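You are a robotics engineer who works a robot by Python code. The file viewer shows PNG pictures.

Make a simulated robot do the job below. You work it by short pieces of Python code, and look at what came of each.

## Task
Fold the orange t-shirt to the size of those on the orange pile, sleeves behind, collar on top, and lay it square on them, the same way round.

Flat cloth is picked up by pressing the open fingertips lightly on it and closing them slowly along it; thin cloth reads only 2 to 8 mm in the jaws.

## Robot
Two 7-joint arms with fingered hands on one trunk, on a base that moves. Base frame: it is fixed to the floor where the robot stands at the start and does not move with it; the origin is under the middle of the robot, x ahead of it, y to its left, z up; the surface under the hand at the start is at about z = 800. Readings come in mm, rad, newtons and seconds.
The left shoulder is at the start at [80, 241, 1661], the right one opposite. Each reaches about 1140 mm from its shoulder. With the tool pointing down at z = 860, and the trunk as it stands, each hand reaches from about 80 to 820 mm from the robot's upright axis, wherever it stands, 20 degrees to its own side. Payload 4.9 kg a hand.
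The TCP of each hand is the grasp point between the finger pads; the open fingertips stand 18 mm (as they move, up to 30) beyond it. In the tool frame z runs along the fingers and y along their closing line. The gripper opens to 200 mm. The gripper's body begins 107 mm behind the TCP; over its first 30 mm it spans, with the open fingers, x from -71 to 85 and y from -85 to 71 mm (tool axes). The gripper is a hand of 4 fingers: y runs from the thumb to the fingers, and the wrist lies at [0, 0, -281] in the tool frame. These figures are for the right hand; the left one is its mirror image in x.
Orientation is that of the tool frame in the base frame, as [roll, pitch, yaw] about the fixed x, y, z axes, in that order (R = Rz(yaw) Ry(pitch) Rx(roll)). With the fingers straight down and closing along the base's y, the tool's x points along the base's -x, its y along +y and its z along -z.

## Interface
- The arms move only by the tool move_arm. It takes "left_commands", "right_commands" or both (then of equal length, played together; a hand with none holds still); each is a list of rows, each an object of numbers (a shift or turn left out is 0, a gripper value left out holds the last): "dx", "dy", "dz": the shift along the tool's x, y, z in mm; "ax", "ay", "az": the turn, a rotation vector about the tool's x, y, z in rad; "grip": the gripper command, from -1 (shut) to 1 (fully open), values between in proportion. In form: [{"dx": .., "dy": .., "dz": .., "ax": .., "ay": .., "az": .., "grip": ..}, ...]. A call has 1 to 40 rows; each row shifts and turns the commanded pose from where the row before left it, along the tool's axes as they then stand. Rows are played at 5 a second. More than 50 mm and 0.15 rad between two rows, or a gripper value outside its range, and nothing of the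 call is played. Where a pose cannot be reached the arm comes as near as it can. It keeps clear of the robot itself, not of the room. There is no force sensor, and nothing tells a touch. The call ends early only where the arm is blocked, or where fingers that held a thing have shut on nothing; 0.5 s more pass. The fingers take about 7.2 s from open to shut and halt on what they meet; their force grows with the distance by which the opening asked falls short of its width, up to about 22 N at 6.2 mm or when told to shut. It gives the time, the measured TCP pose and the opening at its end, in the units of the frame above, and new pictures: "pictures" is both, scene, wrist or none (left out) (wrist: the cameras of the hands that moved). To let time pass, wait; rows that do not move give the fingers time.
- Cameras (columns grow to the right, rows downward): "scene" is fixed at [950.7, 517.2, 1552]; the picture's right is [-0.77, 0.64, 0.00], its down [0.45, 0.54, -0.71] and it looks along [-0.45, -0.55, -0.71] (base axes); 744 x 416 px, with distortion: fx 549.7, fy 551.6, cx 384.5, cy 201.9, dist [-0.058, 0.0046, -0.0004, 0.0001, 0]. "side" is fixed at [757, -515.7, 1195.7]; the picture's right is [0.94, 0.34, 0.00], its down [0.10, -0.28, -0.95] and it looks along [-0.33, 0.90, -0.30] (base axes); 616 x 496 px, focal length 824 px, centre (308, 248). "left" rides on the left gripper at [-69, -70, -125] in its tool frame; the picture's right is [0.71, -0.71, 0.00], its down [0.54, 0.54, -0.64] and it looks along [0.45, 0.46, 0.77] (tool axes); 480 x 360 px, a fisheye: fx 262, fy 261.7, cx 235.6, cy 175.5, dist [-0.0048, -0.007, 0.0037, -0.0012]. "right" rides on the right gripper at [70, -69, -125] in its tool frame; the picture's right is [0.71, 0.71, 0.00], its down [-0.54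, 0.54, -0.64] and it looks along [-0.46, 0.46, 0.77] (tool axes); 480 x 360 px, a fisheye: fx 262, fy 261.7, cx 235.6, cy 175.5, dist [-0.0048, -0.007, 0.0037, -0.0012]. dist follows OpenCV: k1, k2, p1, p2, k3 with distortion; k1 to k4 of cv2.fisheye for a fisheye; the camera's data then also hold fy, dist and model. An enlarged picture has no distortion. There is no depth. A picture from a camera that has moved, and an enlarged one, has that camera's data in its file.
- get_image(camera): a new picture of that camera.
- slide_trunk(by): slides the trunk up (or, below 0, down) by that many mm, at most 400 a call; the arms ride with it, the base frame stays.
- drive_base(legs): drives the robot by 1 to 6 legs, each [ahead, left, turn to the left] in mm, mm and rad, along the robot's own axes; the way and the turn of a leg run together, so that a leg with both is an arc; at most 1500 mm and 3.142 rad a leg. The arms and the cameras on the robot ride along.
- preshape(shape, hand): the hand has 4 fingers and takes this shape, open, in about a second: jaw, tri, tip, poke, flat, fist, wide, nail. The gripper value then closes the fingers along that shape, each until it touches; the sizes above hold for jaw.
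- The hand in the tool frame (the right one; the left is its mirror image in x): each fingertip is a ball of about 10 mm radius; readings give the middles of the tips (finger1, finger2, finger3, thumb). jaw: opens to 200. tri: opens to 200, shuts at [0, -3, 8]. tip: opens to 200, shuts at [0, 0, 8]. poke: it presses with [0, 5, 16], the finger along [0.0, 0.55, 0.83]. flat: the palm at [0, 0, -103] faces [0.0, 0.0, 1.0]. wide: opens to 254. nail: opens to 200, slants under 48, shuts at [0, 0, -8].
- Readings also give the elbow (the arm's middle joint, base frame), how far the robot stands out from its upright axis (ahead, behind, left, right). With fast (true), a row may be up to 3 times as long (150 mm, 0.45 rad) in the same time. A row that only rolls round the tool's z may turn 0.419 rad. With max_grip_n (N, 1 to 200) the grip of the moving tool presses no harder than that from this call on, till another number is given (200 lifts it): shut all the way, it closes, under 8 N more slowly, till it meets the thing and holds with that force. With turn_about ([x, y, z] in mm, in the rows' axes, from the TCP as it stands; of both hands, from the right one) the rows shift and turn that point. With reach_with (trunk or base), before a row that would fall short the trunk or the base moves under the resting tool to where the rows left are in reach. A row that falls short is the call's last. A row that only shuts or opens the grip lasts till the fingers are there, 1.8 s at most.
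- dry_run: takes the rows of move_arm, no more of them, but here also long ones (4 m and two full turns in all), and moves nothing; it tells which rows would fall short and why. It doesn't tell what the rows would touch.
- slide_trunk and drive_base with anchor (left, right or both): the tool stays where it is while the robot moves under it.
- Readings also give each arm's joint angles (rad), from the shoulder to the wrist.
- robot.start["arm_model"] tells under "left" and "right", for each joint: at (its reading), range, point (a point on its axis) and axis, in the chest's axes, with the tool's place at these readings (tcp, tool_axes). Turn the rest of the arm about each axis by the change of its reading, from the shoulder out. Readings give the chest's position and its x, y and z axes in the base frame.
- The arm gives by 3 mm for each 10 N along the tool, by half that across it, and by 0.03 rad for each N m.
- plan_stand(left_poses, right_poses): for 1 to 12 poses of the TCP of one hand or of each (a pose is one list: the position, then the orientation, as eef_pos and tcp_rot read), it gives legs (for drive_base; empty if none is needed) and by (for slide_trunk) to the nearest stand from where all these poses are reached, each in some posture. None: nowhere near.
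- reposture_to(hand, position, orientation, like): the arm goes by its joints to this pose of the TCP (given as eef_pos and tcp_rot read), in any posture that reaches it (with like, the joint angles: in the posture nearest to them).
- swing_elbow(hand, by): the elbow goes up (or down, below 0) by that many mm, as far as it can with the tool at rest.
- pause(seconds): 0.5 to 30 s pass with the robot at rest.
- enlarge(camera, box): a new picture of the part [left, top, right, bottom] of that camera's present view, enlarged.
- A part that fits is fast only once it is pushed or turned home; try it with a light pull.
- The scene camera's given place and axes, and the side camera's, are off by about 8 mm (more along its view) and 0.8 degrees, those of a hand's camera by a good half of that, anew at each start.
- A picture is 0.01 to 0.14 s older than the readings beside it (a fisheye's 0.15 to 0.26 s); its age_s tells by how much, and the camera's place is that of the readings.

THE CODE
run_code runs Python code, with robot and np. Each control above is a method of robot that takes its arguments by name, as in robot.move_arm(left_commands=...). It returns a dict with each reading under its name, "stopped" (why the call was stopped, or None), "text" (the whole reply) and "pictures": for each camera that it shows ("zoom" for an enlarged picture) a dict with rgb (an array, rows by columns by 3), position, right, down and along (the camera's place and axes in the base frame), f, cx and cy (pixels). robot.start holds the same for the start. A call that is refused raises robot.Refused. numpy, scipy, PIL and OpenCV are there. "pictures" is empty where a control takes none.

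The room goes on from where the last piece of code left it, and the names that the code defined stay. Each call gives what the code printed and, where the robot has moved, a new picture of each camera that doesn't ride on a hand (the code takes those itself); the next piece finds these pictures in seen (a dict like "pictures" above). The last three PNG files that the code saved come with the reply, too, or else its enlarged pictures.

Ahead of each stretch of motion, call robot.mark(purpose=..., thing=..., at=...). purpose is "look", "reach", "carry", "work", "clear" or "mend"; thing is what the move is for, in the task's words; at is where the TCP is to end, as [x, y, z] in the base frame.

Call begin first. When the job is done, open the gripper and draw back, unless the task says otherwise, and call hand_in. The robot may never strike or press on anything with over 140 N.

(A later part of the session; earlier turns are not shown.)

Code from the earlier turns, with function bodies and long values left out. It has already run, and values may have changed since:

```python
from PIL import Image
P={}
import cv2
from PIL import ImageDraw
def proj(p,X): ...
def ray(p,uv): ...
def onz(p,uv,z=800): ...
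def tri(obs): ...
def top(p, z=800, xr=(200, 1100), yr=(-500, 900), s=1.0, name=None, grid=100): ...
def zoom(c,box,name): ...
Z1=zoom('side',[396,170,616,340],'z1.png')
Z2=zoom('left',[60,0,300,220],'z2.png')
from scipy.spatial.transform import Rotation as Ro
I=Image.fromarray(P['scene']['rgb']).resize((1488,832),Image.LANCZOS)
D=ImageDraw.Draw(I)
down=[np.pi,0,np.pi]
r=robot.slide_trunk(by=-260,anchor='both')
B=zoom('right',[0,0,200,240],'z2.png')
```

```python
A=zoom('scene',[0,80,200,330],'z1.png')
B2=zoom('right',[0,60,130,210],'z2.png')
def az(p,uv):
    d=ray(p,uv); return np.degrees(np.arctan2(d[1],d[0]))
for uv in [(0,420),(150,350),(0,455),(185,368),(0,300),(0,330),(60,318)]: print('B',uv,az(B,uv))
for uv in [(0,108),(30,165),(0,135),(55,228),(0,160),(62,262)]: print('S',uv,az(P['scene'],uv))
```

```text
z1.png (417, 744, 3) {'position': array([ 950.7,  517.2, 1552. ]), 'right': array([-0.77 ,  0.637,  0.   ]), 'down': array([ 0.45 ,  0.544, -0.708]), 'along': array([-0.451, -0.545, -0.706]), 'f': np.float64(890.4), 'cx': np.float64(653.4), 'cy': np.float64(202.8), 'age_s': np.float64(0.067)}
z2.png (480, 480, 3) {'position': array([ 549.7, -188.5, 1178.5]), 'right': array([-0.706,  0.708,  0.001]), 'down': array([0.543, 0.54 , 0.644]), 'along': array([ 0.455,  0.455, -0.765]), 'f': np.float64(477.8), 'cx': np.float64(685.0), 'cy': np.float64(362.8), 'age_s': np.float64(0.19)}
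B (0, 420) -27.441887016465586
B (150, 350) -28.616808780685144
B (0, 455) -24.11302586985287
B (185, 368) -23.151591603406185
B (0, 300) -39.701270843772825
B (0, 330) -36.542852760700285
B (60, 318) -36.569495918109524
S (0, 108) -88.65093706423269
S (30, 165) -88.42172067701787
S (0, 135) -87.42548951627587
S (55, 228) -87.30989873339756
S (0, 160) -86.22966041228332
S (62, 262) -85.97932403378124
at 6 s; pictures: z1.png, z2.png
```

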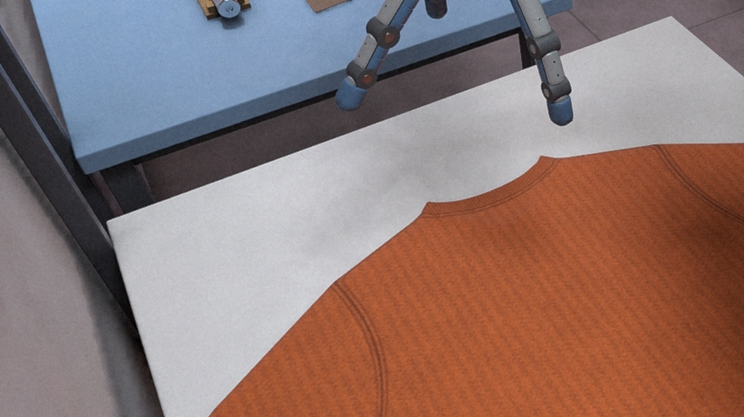

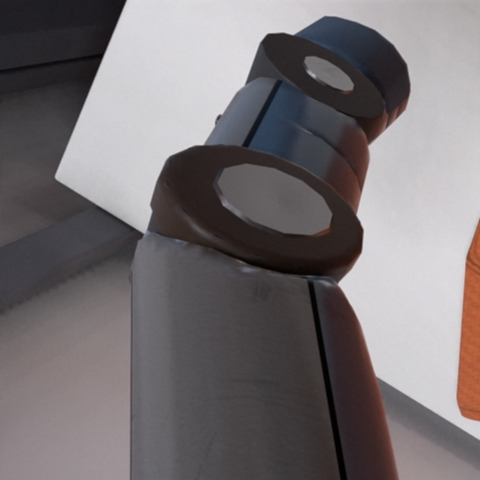

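```python
P0=dict(P)
r=robot.drive_base(legs=[[110,165,0]]); print(r['text']); last=r
def wr(name='w.png'):
    for c in ['left','right']:
        P[c]=robot.get_image(camera=c)['pictures'][c]
    Image.fromarray(np.hstack([P['left']['rgb'],P['right']['rgb']])).resize((1600,600),Image.LANCZOS).save(name)
wr(); P1=dict(P)
top(P['left'],z=852,xr=(400,1000),yr=(420,1020),s=1.5,name='t1.png',grid=50)
top(P['right'],z=802,xr=(500,1150),yr=(-500,700),s=1.2,name='t2.png',grid=50);
```

```text
time: 8.3
left_eef_pos: [699.0, 664.2, 1099.5]
left_tcp_rot: [3.14, -0.003, -3.138]
left_opening: 199.5
left_shape: tip
left_fingertips: [[-146.2, 0.1, -13.3], [0.2, 109.8, 8.3], [145.9, -0.1, -13.0], [0.5, -109.6, 7.5]]
left_joint angles: [-0.363, 1.112, 1.225, 1.909, -1.208, -2.018, 0.194]
left_elbow: [584.0, 299.0, 1218.0]
right_eef_pos: [729.9, 48.9, 1051.4]
right_tcp_rot: [3.142, -0.002, -3.14]
right_opening: 199.5
right_shape: tip
right_fingertips: [[145.4, -0.9, -12.7], [0.2, 108.0, 7.1], [-145.8, -0.5, -13.5], [0.4, -109.9, 7.4]]
right_joint angles: [0.648, 1.002, -1.265, 1.951, 1.1, -2.019, -0.468]
right_elbow: [520.0, -275.0, 1173.0]
trunk travel left (down, up): [-421.0, 419.0]
robot x, y, heading: [112.7, 166.1, -0.001]
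stands out: [780.0, 300.0, 620.0, 530.0]
chest position: [117.2, 166.0, 1403.4]
chest axes: [[1.0, 0.0023, -0.0054], [-0.0023, 1.0, -0.0005], [0.0054, 0.0005, 1.0]]
at 8 s; pictures: scene, side, w.png, t1.png, t2.png
```

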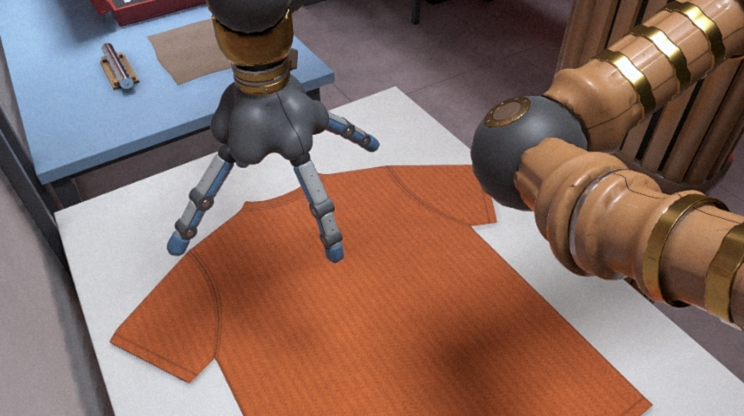

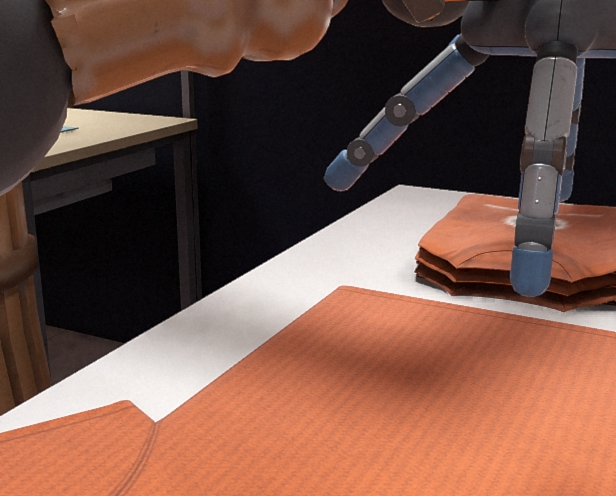

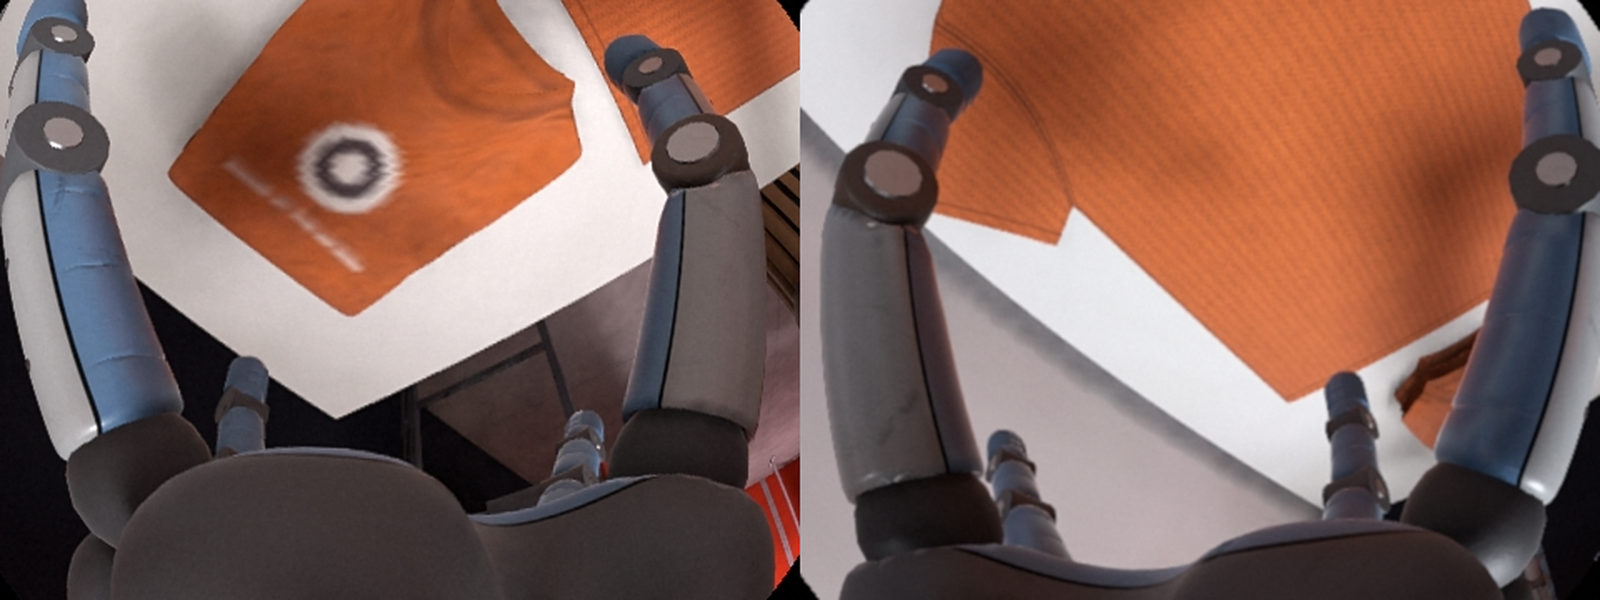

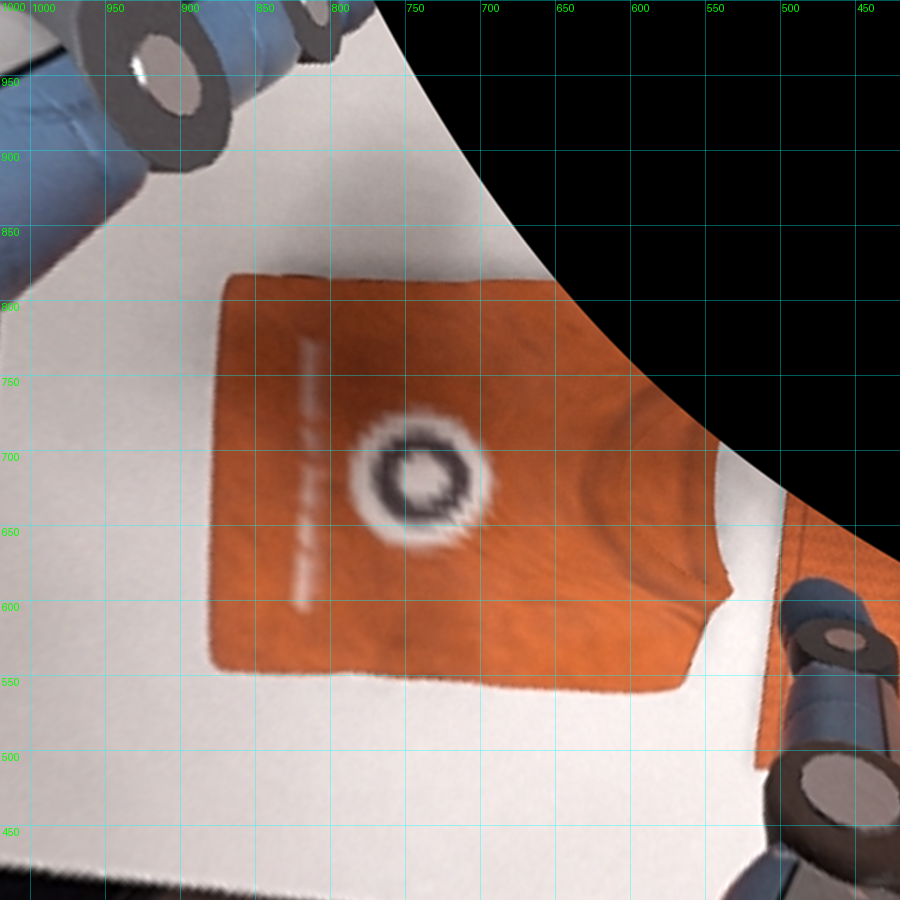

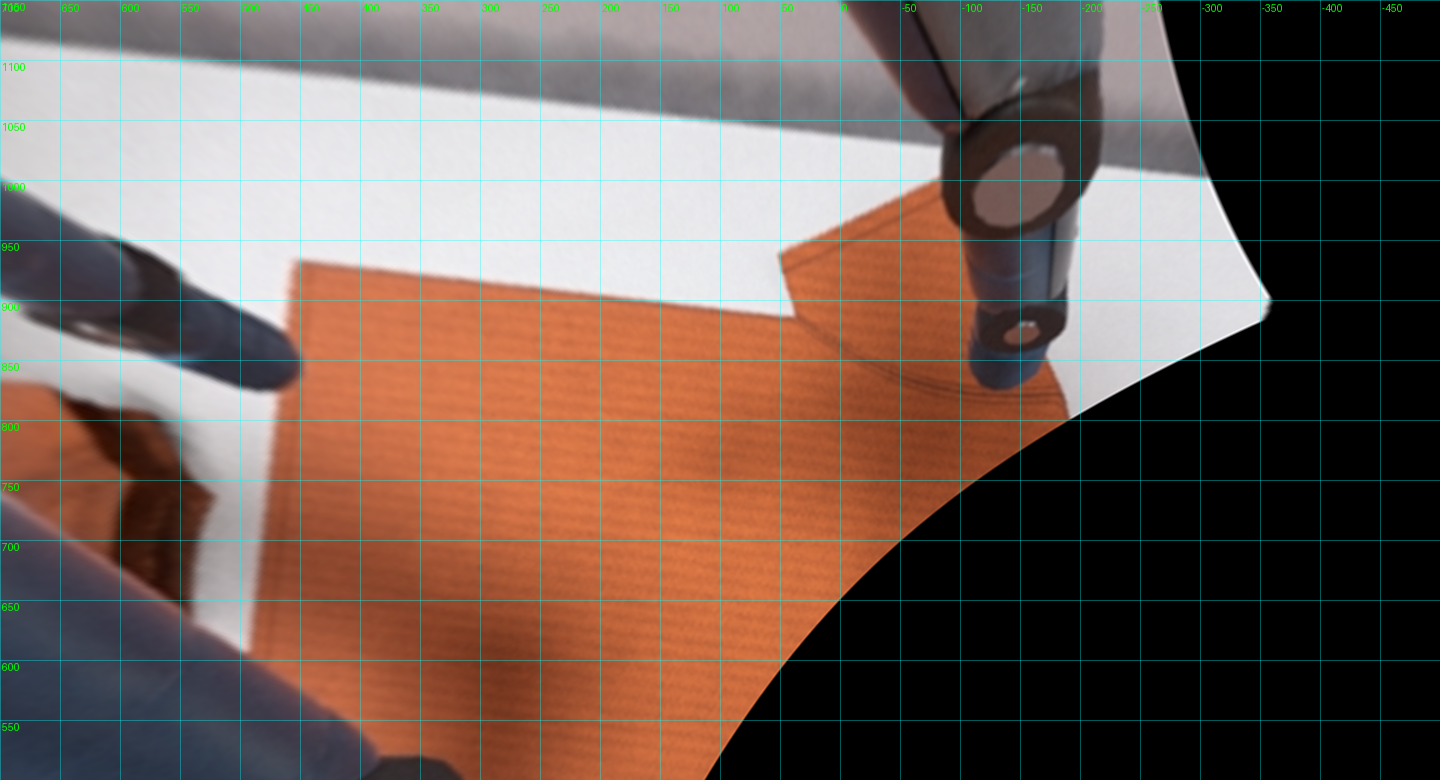

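```python
def Rof(r,h): return Ro.from_euler('xyz',r[h+'_tcp_rot']).as_matrix()
def tips(r,h): return np.array(r[h+'_eef_pos'])+np.array(r[h+'_fingertips'])@Rof(r,h).T
for c in ['scene','side']: P1[c]=robot.get_image(camera=c)['pictures'][c]
def crops(items,name,half=20,S=6):
    ims=[]
    for p,uv,lab in items:
        u,v=uv; M=np.array([[S,0,(half-u)*S],[0,S,(half-v)*S]],float)
        im=cv2.warpAffine(p['rgb'],M,(2*half*S,2*half*S),flags=cv2.INTER_CUBIC)
        I=Image.fromarray(im);D=ImageDraw.Draw(I);c=half*S
        D.line([(c-8,c),(c+8,c)],fill='lime');D.line([(c,c-8),(c,c+8)],fill='lime')
        if isinstance(lab,tuple):
            rr=lab[1]*S; D.ellipse([c-rr,c-rr,c+rr,c+rr],outline='lime'); lab=lab[0]
        D.text((2,2),lab,fill='red'); ims.append(np.array(I))
    while len(ims)%6: ims.append(ims[0]*0)
    Image.fromarray(np.vstack([np.hstack(ims[i:i+6]) for i in range(0,len(ims),6)])).save(name)
it=[]; TI=[]
for PP,rr,t in [(P0,robot.start,'0'),(P1,last,'1')]:
    for c in ['scene','side','left','right']:
        for h in ['left','right']:
            if c in('left','right') and c!=h: continue
            for i,X in enumerate(tips(rr,h)):
                uv=proj(PP[c],X); H,W=PP[c]['rgb'].shape[:2]
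                if 0<uv[0]<W and 0<uv[1]<H:
                    it.append((PP[c],uv,(f'{len(it)} {t}{c} {h}{i}',10*PP[c]['f']/np.linalg.norm(X-PP[c]['position'])))); TI.append((c,PP[c],X,uv))
crops(it,'a.png',half=30,S=4)
```

```text
at 8 s; pictures: a.png
```

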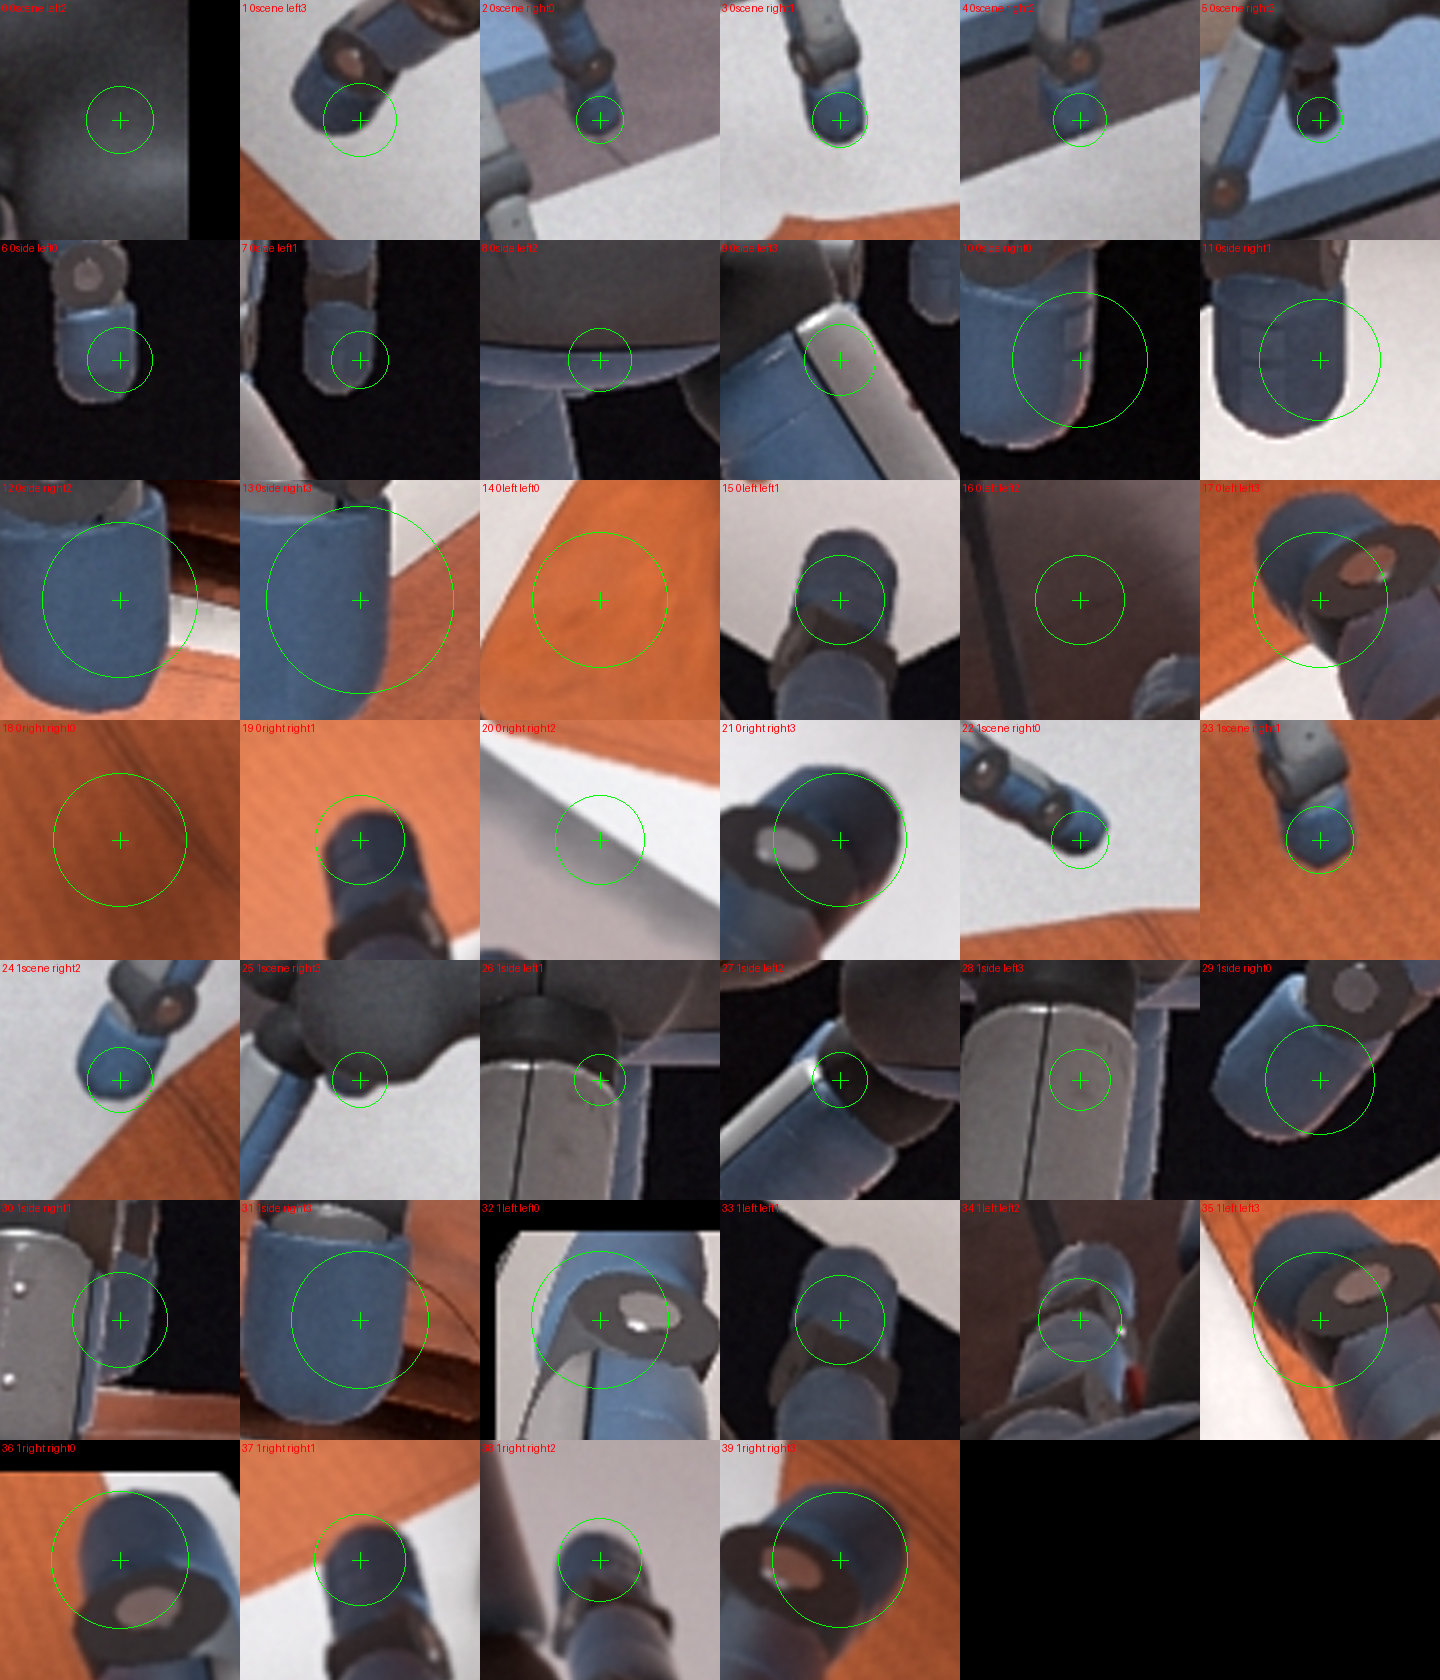

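```python
OB=[('scene',P0,{'hemN':(652,404),'armN':(471.5,226),'slN':(496.5,221.5),'tipN':(484.5,166.5),'colN':(316.5,173),'colF':(246,201),'tipF':(110,342),'slF':(190,382.5),'armF':(215,358),'tNR':(396,86.5),'tFR':(54.5,212)}),
('side',P0,{'hemN':(341,286),'armN':(157,422),'slN':(130,401),'tNL':(399,185)}),
('left',P0,{'hemN':(291,110),'armN':(457,13.5),'slN':(457,37),'tNL':(162,247)}),
('left',P1,{'hemN':(386,98),'tNL':(202.5,251)}),
('right',P0,{'colF':(151.5,42),'tipF':(120.5,202),'slF':(189,220.5),'armF':(198.5,205.5),'hemF':(295,276),'slN':(442.5,72),'tFR':(1,107)}),
('right',P1,{'slF':(154,147),'armF':(163,123),'hemF':(292,241)})]
crops([(PP[c],uv,c+k) for c,PP,d in OB for k,uv in d.items()],'a.png',half=12,S=10)
```

```text
at 8 s; pictures: a.png
```

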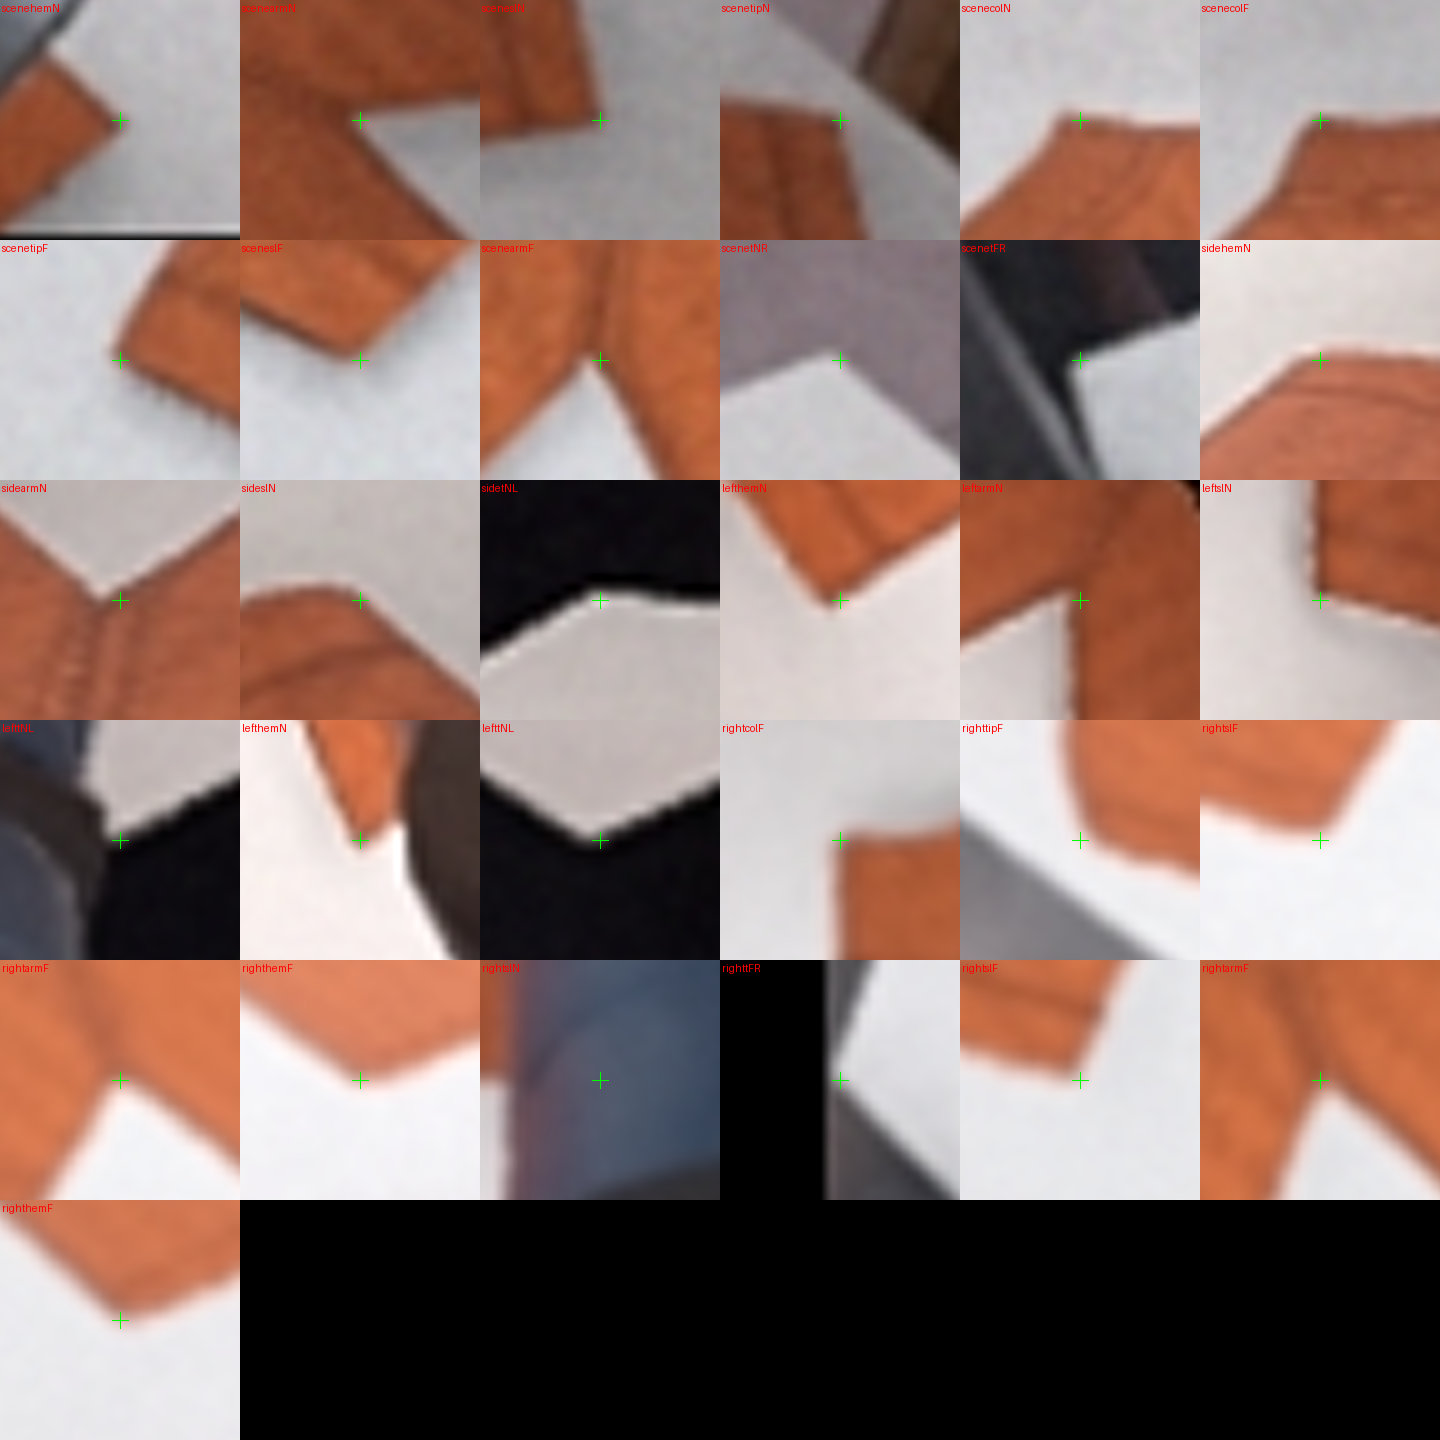

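```python
from scipy.optimize import least_squares
OB=[('scene',P0,{'hemN':(652.5,404.2),'armN':(470.3,225.6),'slN':(496.8,222),'tipN':(484.5,165.7),'colN':(314.8,171.8),'colF':(244.8,200.5),'tipF':(109,342),'slF':(189.3,383),'armF':(213.8,357.3),'tNR':(395.2,85.3),'tFR':(53.2,212)}),
('side',P0,{'hemN':(340,285),'armN':(155,422),'slN':(129,399.3),'tNL':(398.5,183.8)}),
('left',P0,{'hemN':(290,111.3),'armN':(455.5,12.3),'slN':(456.3,36.7),'tNL':(161,247.5)}),
('left',P1,{'hemN':(386,99.5),'tNL':(201.7,251.7)}),
('right',P0,{'colF':(151,41),'tipF':(121.5,202.5),'slF':(189.3,220.3),'armF':(198.5,204.5),'hemF':(295.5,276.5),'tFR':(0.3,106.7)}),
('right',P1,{'slF':(153.5,146.8),'armF':(163.3,123),'hemF':(292.3,241.5)})]
TO={1:(-24,-20),2:(-2,-7),3:(-3,-5),4:(-8,-7),5:(-8,-6),22:(3,-11),23:(-2,-5),24:(-10,-10),6:(-24,8),7:(-22,4),10:(-60,20),11:(-40,14),12:(-42,30),13:(-75,35),29:(-52,8),31:(-36,30),33:(5,-27),34:(8,-33),35:(8,-42),32:(30,-35),36:(14,-2),37:(6,10),38:(-10,12),39:(12,-6)}
CAMS=['scene','side','left','right']
def corr(p,x):
    R=np.array([p['right'],p['down'],p['along']]).T; q=dict(p)
    q['position']=p['position']+R@x[:3]; R2=R@Ro.from_rotvec(x[3:]).as_matrix()
    q['right'],q['down'],q['along']=R2.T; return q
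names=sorted({k for _,_,d in OB for k in d})
x0=[]
for k in names:
    c,PP,d=[o for o in OB if k in o[2]][0]; x0+=list(onz(PP[c],d[k]))[:2]
def res(x):
    cc={c:x[6*i:6*i+6] for i,c in enumerate(CAMS)}; z=x[24]; pts=x[25:].reshape(-1,2); o=[]
    for c in CAMS:
        s=1 if c in('scene','side') else .55
        o+=list(cc[c][:3]/(6*s))+list(cc[c][3:]/(0.010*s))
    for c,PP,d in OB:
        q=corr(PP[c],cc[c])
        for k,uv in d.items():
            X=list(pts[names.index(k)])+[z+(0 if k[0]=='t' and k[1] in 'NF' else 3)]
            o+=list((proj(q,X)-uv)/0.7)
    for i,off in TO.items():
        c,p,X,uv=TI[i]; o+=list((proj(corr(p,cc[c]),X)-(uv+np.array(off)/4))/(1.2 if c=='scene' else 2.5))
    return np.array(o)
s=least_squares(res,np.r_[np.zeros(24),800,x0],x_scale='jac')
CC={c:s.x[6*i:6*i+6] for i,c in enumerate(CAMS)}
cov=np.linalg.inv(s.jac.T@s.jac)
print('z',s.x[24],np.sqrt(cov[24,24]),'rms',np.sqrt(np.mean(s.fun**2)))
for c in CAMS: print(c,CC[c][:3].round(1),np.degrees(CC[c][3:]).round(2))
PT=dict(zip(names,s.x[25:].reshape(-1,2)))
for k in names: print(k,PT[k].round(1))
```

```text
z 793.4147637668868 1.2508621559434407 rms 1.8755374316481195
scene [ -3.4  -4.3 -11.7] [-0.62  0.53  0.02]
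side [ 9.3 -6.4  3.2] [-0.48 -0.27 -0.58]
left [ 0.4  5.1 -5.9] [-0.93 -0.69  0.2 ]
right [-1.9 -0.2  2.1] [0.5  0.08 0.4 ]
armF [886.3  34.7]
armN [385.7  97.4]
colF [ 678.9 -231.8]
colN [ 525.  -211.9]
hemF [933.8 451.6]
hemN [433.8 514.4]
slF [936.6  49.8]
slN [339.7 124.6]
tFR [ 985.7 -448.7]
tNL [ 353.4 1139.8]
tNR [ 188.1 -348.4]
tipF [1004.6  -93.7]
tipN [240.4  -1.1]
at 8 s; pictures: none, as the robot has not moved
```

```python
labs=[f'prior {c}{i}' for c in CAMS for i in range(6)]+[f'{c} {k} {a}' for c,PP,d in OB for k in d for a in 'uv']+[f'tip{i} {a}' for i in TO for a in 'uv']
s=least_squares(res,s.x,x_scale='jac',loss='cauchy',f_scale=1.5)
print([(l,round(f,1)) for l,f in zip(labs,s.fun) if abs(f)>1.8])
CC={c:s.x[6*i:6*i+6] for i,c in enumerate(CAMS)}
print('z',s.x[24])
for c in CAMS: print(c,CC[c][:3].round(1),np.degrees(CC[c][3:]).round(2))
PT=dict(zip(names,s.x[25:].reshape(-1,2)))
for k in names: print(k,PT[k].round(1))
for c,PP,d in OB:
    for k in d:
        if k in('tNL','hemN'): print(c,k,onz(corr(PP[c],CC[c]),d[k],s.x[24]).round(1))
```

```text
[('prior left1', np.float64(2.0)), ('left tNL u', np.float64(-23.7)), ('left tNL v', np.float64(12.1)), ('right armF v', np.float64(2.1)), ('tip22 u', np.float64(-2.4)), ('tip24 u', np.float64(2.2))]
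z 799.9073687228577
scene [ 0.1  0.7 -7.2] [-0.22  0.21  0.14]
side [ 5.5 -4.5  7. ] [-0.23  0.21 -0.31]
left [-2.3  6.5 -1.6] [-0.09  0.18  0.24]
right [-1.4 -0.3  1.7] [0.18 0.01 0.14]
armF [885.7  35.5]
armN [390.6  95.2]
colF [ 679.6 -230.4]
colN [ 527.8 -211. ]
hemF [931.6 448.2]
hemN [440.1 508.5]
slF [935.3  50.4]
slN [345.6 122.3]
tFR [ 985.2 -445.9]
tNL [ 367.9 1136.4]
tNR [ 192.7 -348.8]
tipF [1002.9  -92.2]
tipN [246.8  -1.5]
scene hemN [437.5 508.3 799.9]
side hemN [438.7 516.8 799.9]
side tNL [ 367.6 1137.6  799.9]
left hemN [437.9 508.3 799.9]
left tNL [ 358.1 1047.8  799.9]
left hemN [437.9 508.8 799.9]
left tNL [ 368.7 1136.2  799.9]
at 8 s; pictures: none, as the robot has not moved
```

```python
def cp(p,c): return corr(p,CC[c])
L0=cp(P0['left'],'left'); L1=cp(P1['left'],'left'); S1=cp(Z1,'side'); Z2c=cp(Z2,'left')
print('bottom near',tri([(S1,(193,81)),(Z2c,(205,428)),(L1,(211,190))]))
print('shoulder near',tri([(S1,(63,218)),(Z2c,(362,290)),(L1,(349,92))]))
print('collar near',tri([(S1,(170,285)),(Z2c,(346,229)),(L1,(344,49))]))
print('collar far',tri([(S1,(494,322)),(Z2c,(210,88))]))
print('logo',tri([(Z2c,(161,311)),(L1,(209,100.5))]))
a=top(L0,z=850,xr=(480,880),yr=(470,930),s=2,name='t1.png',grid=50)
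b=top(L1,z=850,xr=(480,880),yr=(470,930),s=2,name='t2.png',grid=50)
```

```text
bottom near (array([546.42694234, 885.89400848, 850.46768443]), [1.0, 0.7, 0.3])
shoulder near (array([535.74116567, 566.59544264, 853.73573242]), [1.6, 3.1, 2.6])
collar near (array([593.08574052, 532.32729411, 838.87115367]), [2.3, 3.7, 1.5])
collar far (array([743.02761849, 528.47368037, 841.05671763]), [0.6, 0.6])
logo (array([679.16262276, 742.88975126, 854.35237609]), [1.1, 1.1])
at 8 s; pictures: t1.png, t2.png
```

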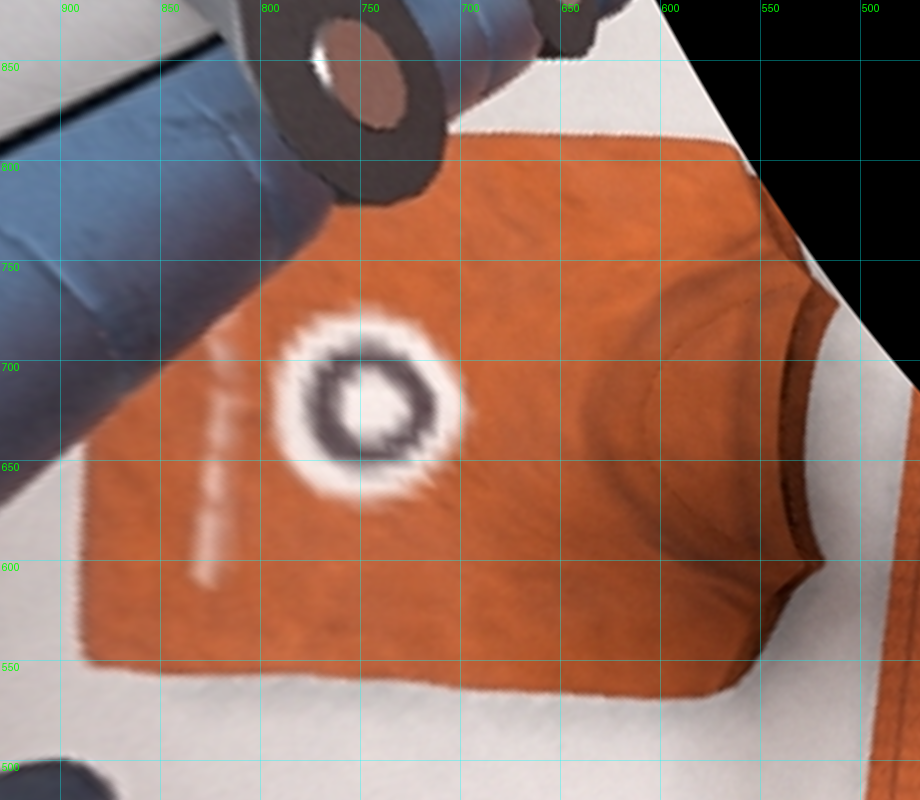

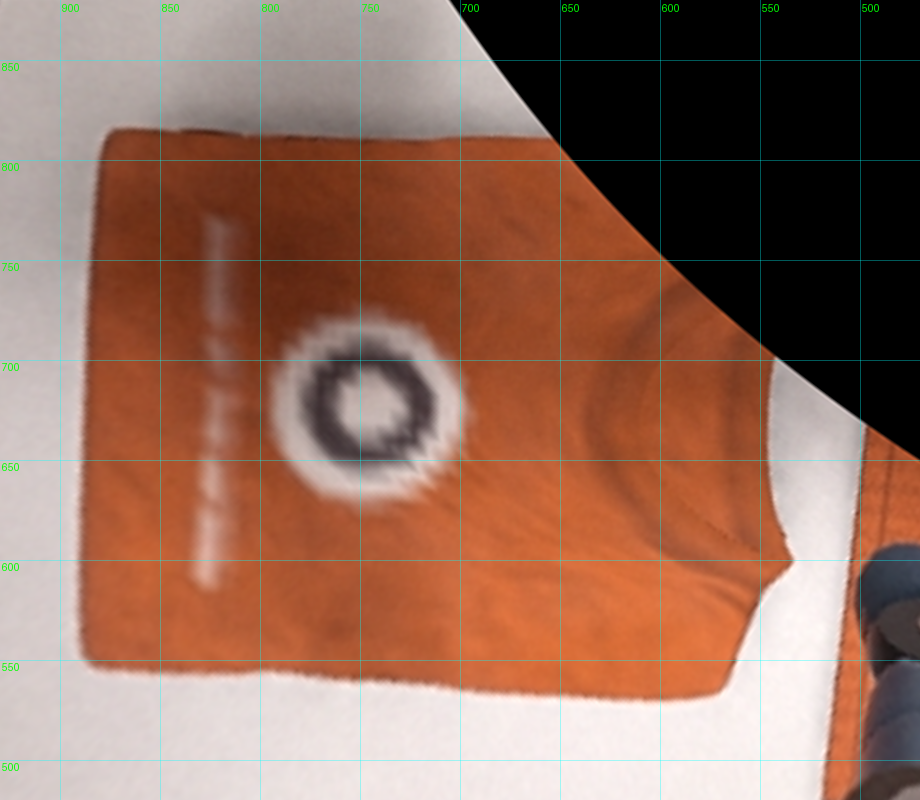

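```python
TH=np.radians(6.7); H0=np.array([685.9,478.4,0]); Wv=np.array([np.cos(TH),-np.sin(TH),0]); Uv=np.array([-np.sin(TH),-np.cos(TH),0]); Zv=np.array([0,0,1.])
def S(w,u,z): return H0+w*Wv+u*Uv+z*Zv
def wu(X): d=np.asarray(X,float)[:2]-H0[:2]; return np.round([d@Wv[:2],d@Uv[:2]],1)
RD=np.diag([-1.,1,-1])
def RY(deg): return Ro.from_euler('z',deg,degrees=True).as_matrix()@RD
def g(op): return float(np.clip(op/100-1,-1,1))
CMD={h:(np.array(last[h+'_eef_pos']),Rof(last,h)) for h in['left','right']}
def rows_of(h,path):
    p,R=CMD[h]; rows=[]
    for q,Q,gr in path:
        d=R.T@(np.asarray(q)-p); a=Ro.from_matrix(R.T@Q).as_rotvec()
        row=dict(dx=d[0],dy=d[1],dz=d[2],ax=a[0],ay=a[1],az=a[2]); row={k:float(v) for k,v in row.items()}
        if gr is not None: row['grip']=float(gr)
        rows.append(row); p,R=np.asarray(q,float),Q
    return rows,(p,R)
def show(r):
    print('t',r['time'],'stopped',r['stopped'])
    for h in['left','right']:
        p=np.array(r[h+'_eef_pos']); e=np.degrees(Ro.from_matrix(Rof(r,h)@CMD[h][1].T).as_rotvec())
        print(h,p,'wu',wu(p),'err',(p-CMD[h][0]).round(1),e.round(1),'open',r[h+'_opening'],'tips',r[h+'_fingertips'][1],r[h+'_fingertips'][3],'tipz',(tips(r,h)[:,2]-10).round(1),'\n   q',r[h+'_joint angles'],'elb',r[h+'_elbow'])
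def go(left=None,right=None,dry=False,**kw):
    global last
    a={};end={}
    for h,pa in(('left',left),('right',right)):
        if pa is not None: a[h+'_commands'],end[h]=rows_of(h,pa)
    if dry: print(robot.dry_run(**a)['text']); return
    r=robot.move_arm(**a,**kw); CMD.update(end); last=r; show(r)
    if r['stopped'] or 'short' in r['text']: print(r['text'])
    return r
def ease(t): t=np.clip(t,0,1); return t*t*(3-2*t)
def slerp(A,B,t): return A@Ro.from_rotvec(t*Ro.from_matrix(A.T@B).as_rotvec()).as_matrix()
def bez(pts,t):
    pts=[np.asarray(p,float) for p in pts]
    while len(pts)>1: pts=[a+(b-a)*t for a,b in zip(pts,pts[1:])]
    return pts[0]
def seg(h,pts,R1,n,gr=None,rot=(0,1),start=None):
    p0,R0=start or CMD[h]; out=[]
    for i in range(1,n+1):
        t=i/n; out.append((bez([p0]+list(pts),ease(t)),slerp(R0,R1,ease((t-rot[0])/(rot[1]-rot[0]))),gr))
    return out
RL=RY(-6.7); RR=RY(-96.7)
pl=seg('left',[S(150,0,1050),S(225,45,880)],RL,28,g(45))
pr=seg('right',[S(200,490,980),S(290,518,880)],RR,28,g(45),rot=(0,0.75))
go(pl,pr,dry=True)
go(pl+seg('left',[S(230,45,812)],RL,4,start=pl[-1][:2]),pr+seg('right',[S(317,520,812)],RR,4,start=pr[-1][:2]),dry=True)
```

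```text
every row is in reach
left fingertips at the last pose, as now bent (base frame): [[1048.0, 390.0, 895.0], [916.0, 516.0, 873.0], [758.0, 424.0, 894.0], [890.0, 298.0, 873.0]]
right fingertips at the last pose, as now bent (base frame): [[929.0, 75.0, 894.0], [1020.0, -83.0, 873.0], [895.0, -215.0, 894.0], [803.0, -57.0, 873.0]]
every row is in reach
left fingertips at the last pose, as now bent (base frame): [[1053.0, 390.0, 827.0], [921.0, 516.0, 805.0], [763.0, 423.0, 826.0], [896.0, 297.0, 805.0]]
right fingertips at the last pose, as now bent (base frame): [[956.0, 70.0, 826.0], [1047.0, -88.0, 805.0], [922.0, -220.0, 826.0], [829.0, -62.0, 805.0]]
at 8 s; pictures: scene, side
```

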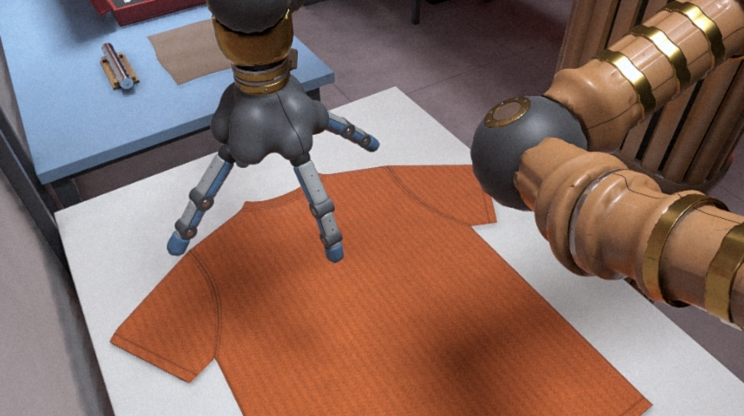

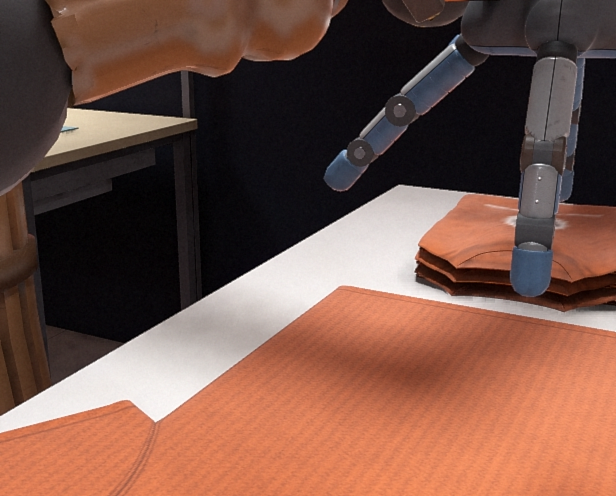

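```python
go(pl,pr); wr()
```

```text
t 14.9 stopped None
left [902.7 406.9 881.8] wu [223.7  45.7] err [-1.4 -0.6  1.8] [ 0.1  0.2 -0.1] open 45.1 tips [-0.3, 32.5, 7.2] [0.0, -32.6, 7.8] tipz [884.5 864.7 885.1 863.9] 
   q [-0.635, 1.182, 1.578, 1.248, -1.201, -1.442, 0.812] elb [547.0, 195.0, 1234.0]
right [912.4 -70.  880.5] wu [288.9 518.2] err [-1.1 -0.1  0.5] [ 0.3 -0.1  0.3] open 44.4 tips [0.2, 30.9, 7.7] [0.5, -31.7, 8.2] tipz [883.  862.9 881.2 862.3] 
   q [0.592, 1.038, -1.339, 1.215, 0.993, -1.573, 0.67] elb [537.0, -259.0, 1185.0]
at 15 s; pictures: scene, side, w.png
```

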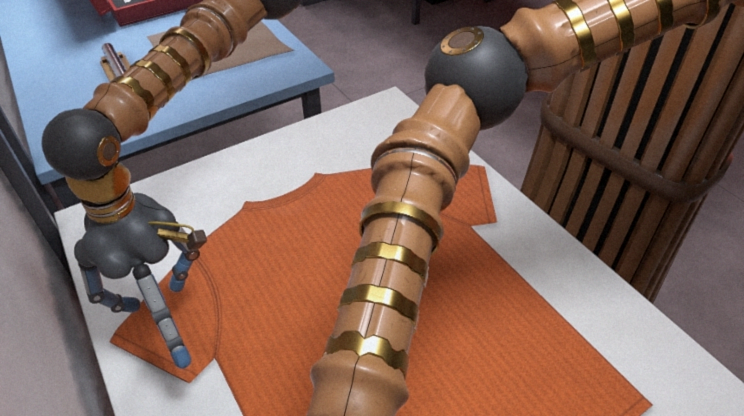

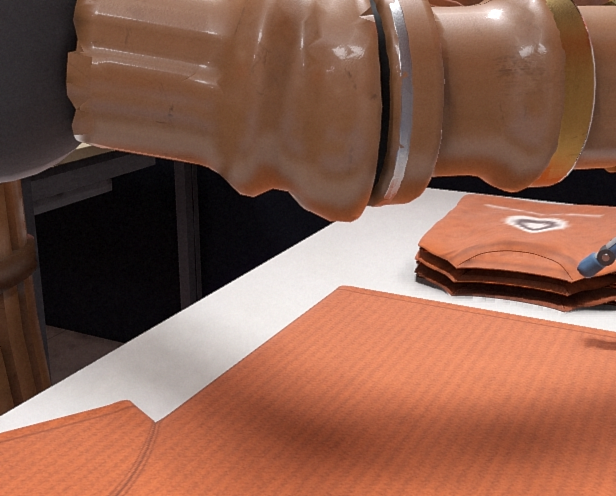

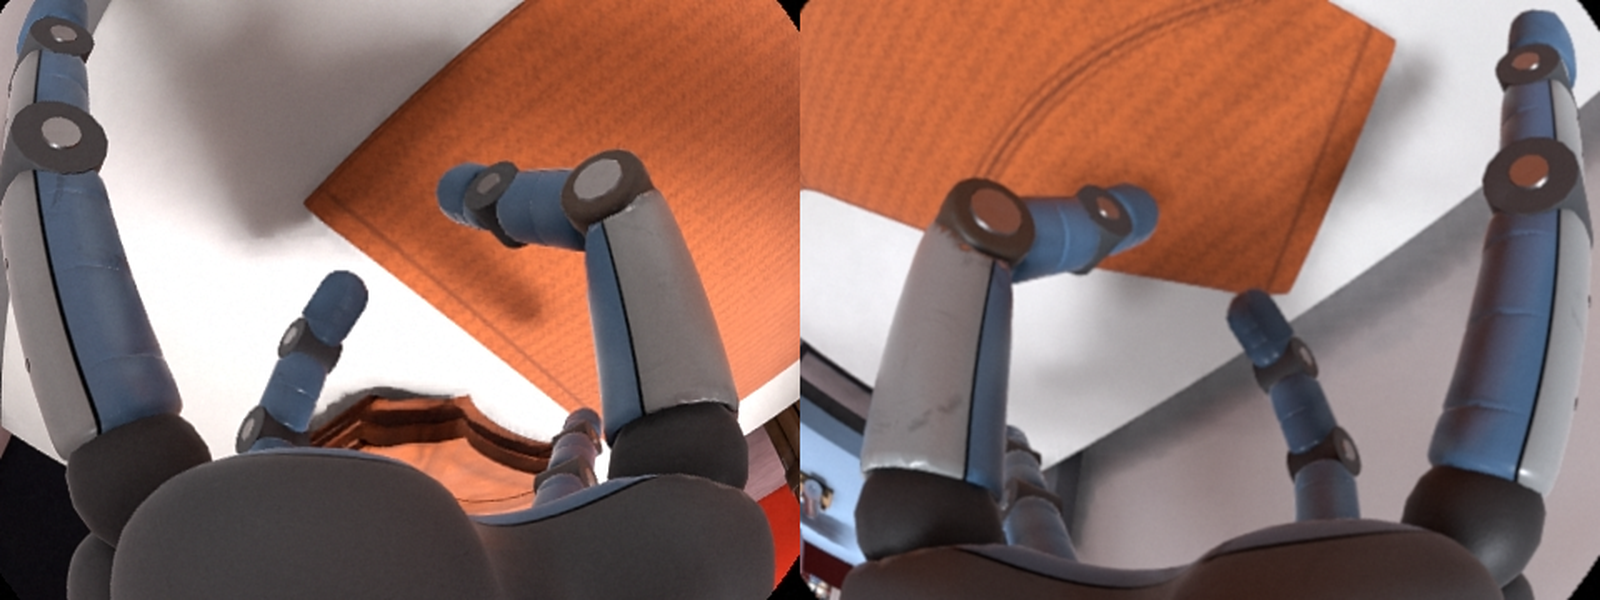

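```python
A=zoom('scene',[40,180,240,390],'z1.png')
Rr=cp(P['right'],'right'); Lr=cp(P['left'],'left')
def onplane(p,uv,h,xoff=0):
    R=Rof(last,h); o=np.array(last[h+'_eef_pos']); d=R.T@ray(p,uv); c=R.T@(p['position']-o)
    return (c+d*(xoff-c[0])/d[0]).round(1)
print('thumb knuckle disc',onplane(Rr,((990-800)*.6,208*.6),'right',13))
print('f2 knuckle disc',onplane(Rr,((1345-800)*.6,450*.6),'right',13))
top(Rr,z=803,xr=(800,1100),yr=(-250,150),s=2.5,name='t1.png',grid=50)
top(Lr,z=803,xr=(750,1050),yr=(250,650),s=2.5,name='t2.png',grid=50)
for uv in [(1080,460),(1078,530),(1052,475)]: print(az(Rr,((uv[0]-800)*.6,uv[1]*.6)),Rr['position'])
```

```text
z1.png (417, 744, 3) {'position': array([ 950.7,  517.2, 1552. ]), 'right': array([-0.77 ,  0.637,  0.   ]), 'down': array([ 0.45 ,  0.544, -0.708]), 'along': array([-0.451, -0.545, -0.706]), 'f': np.float64(1062.3), 'cx': np.float64(779.6), 'cy': np.float64(43.0), 'age_s': np.float64(0.085)}
thumb knuckle disc [ 13.  -72.2 -53.5]
f2 knuckle disc [ 13.   57.  -54.4]
-67.60469730344063 [ 849.67032434    4.13902202 1004.91904121]
-66.52174045574777 [ 849.67032434    4.13902202 1004.91904121]
-71.13119186333046 [ 849.67032434    4.13902202 1004.91904121]
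at 15 s; pictures: z1.png, t1.png, t2.png
```

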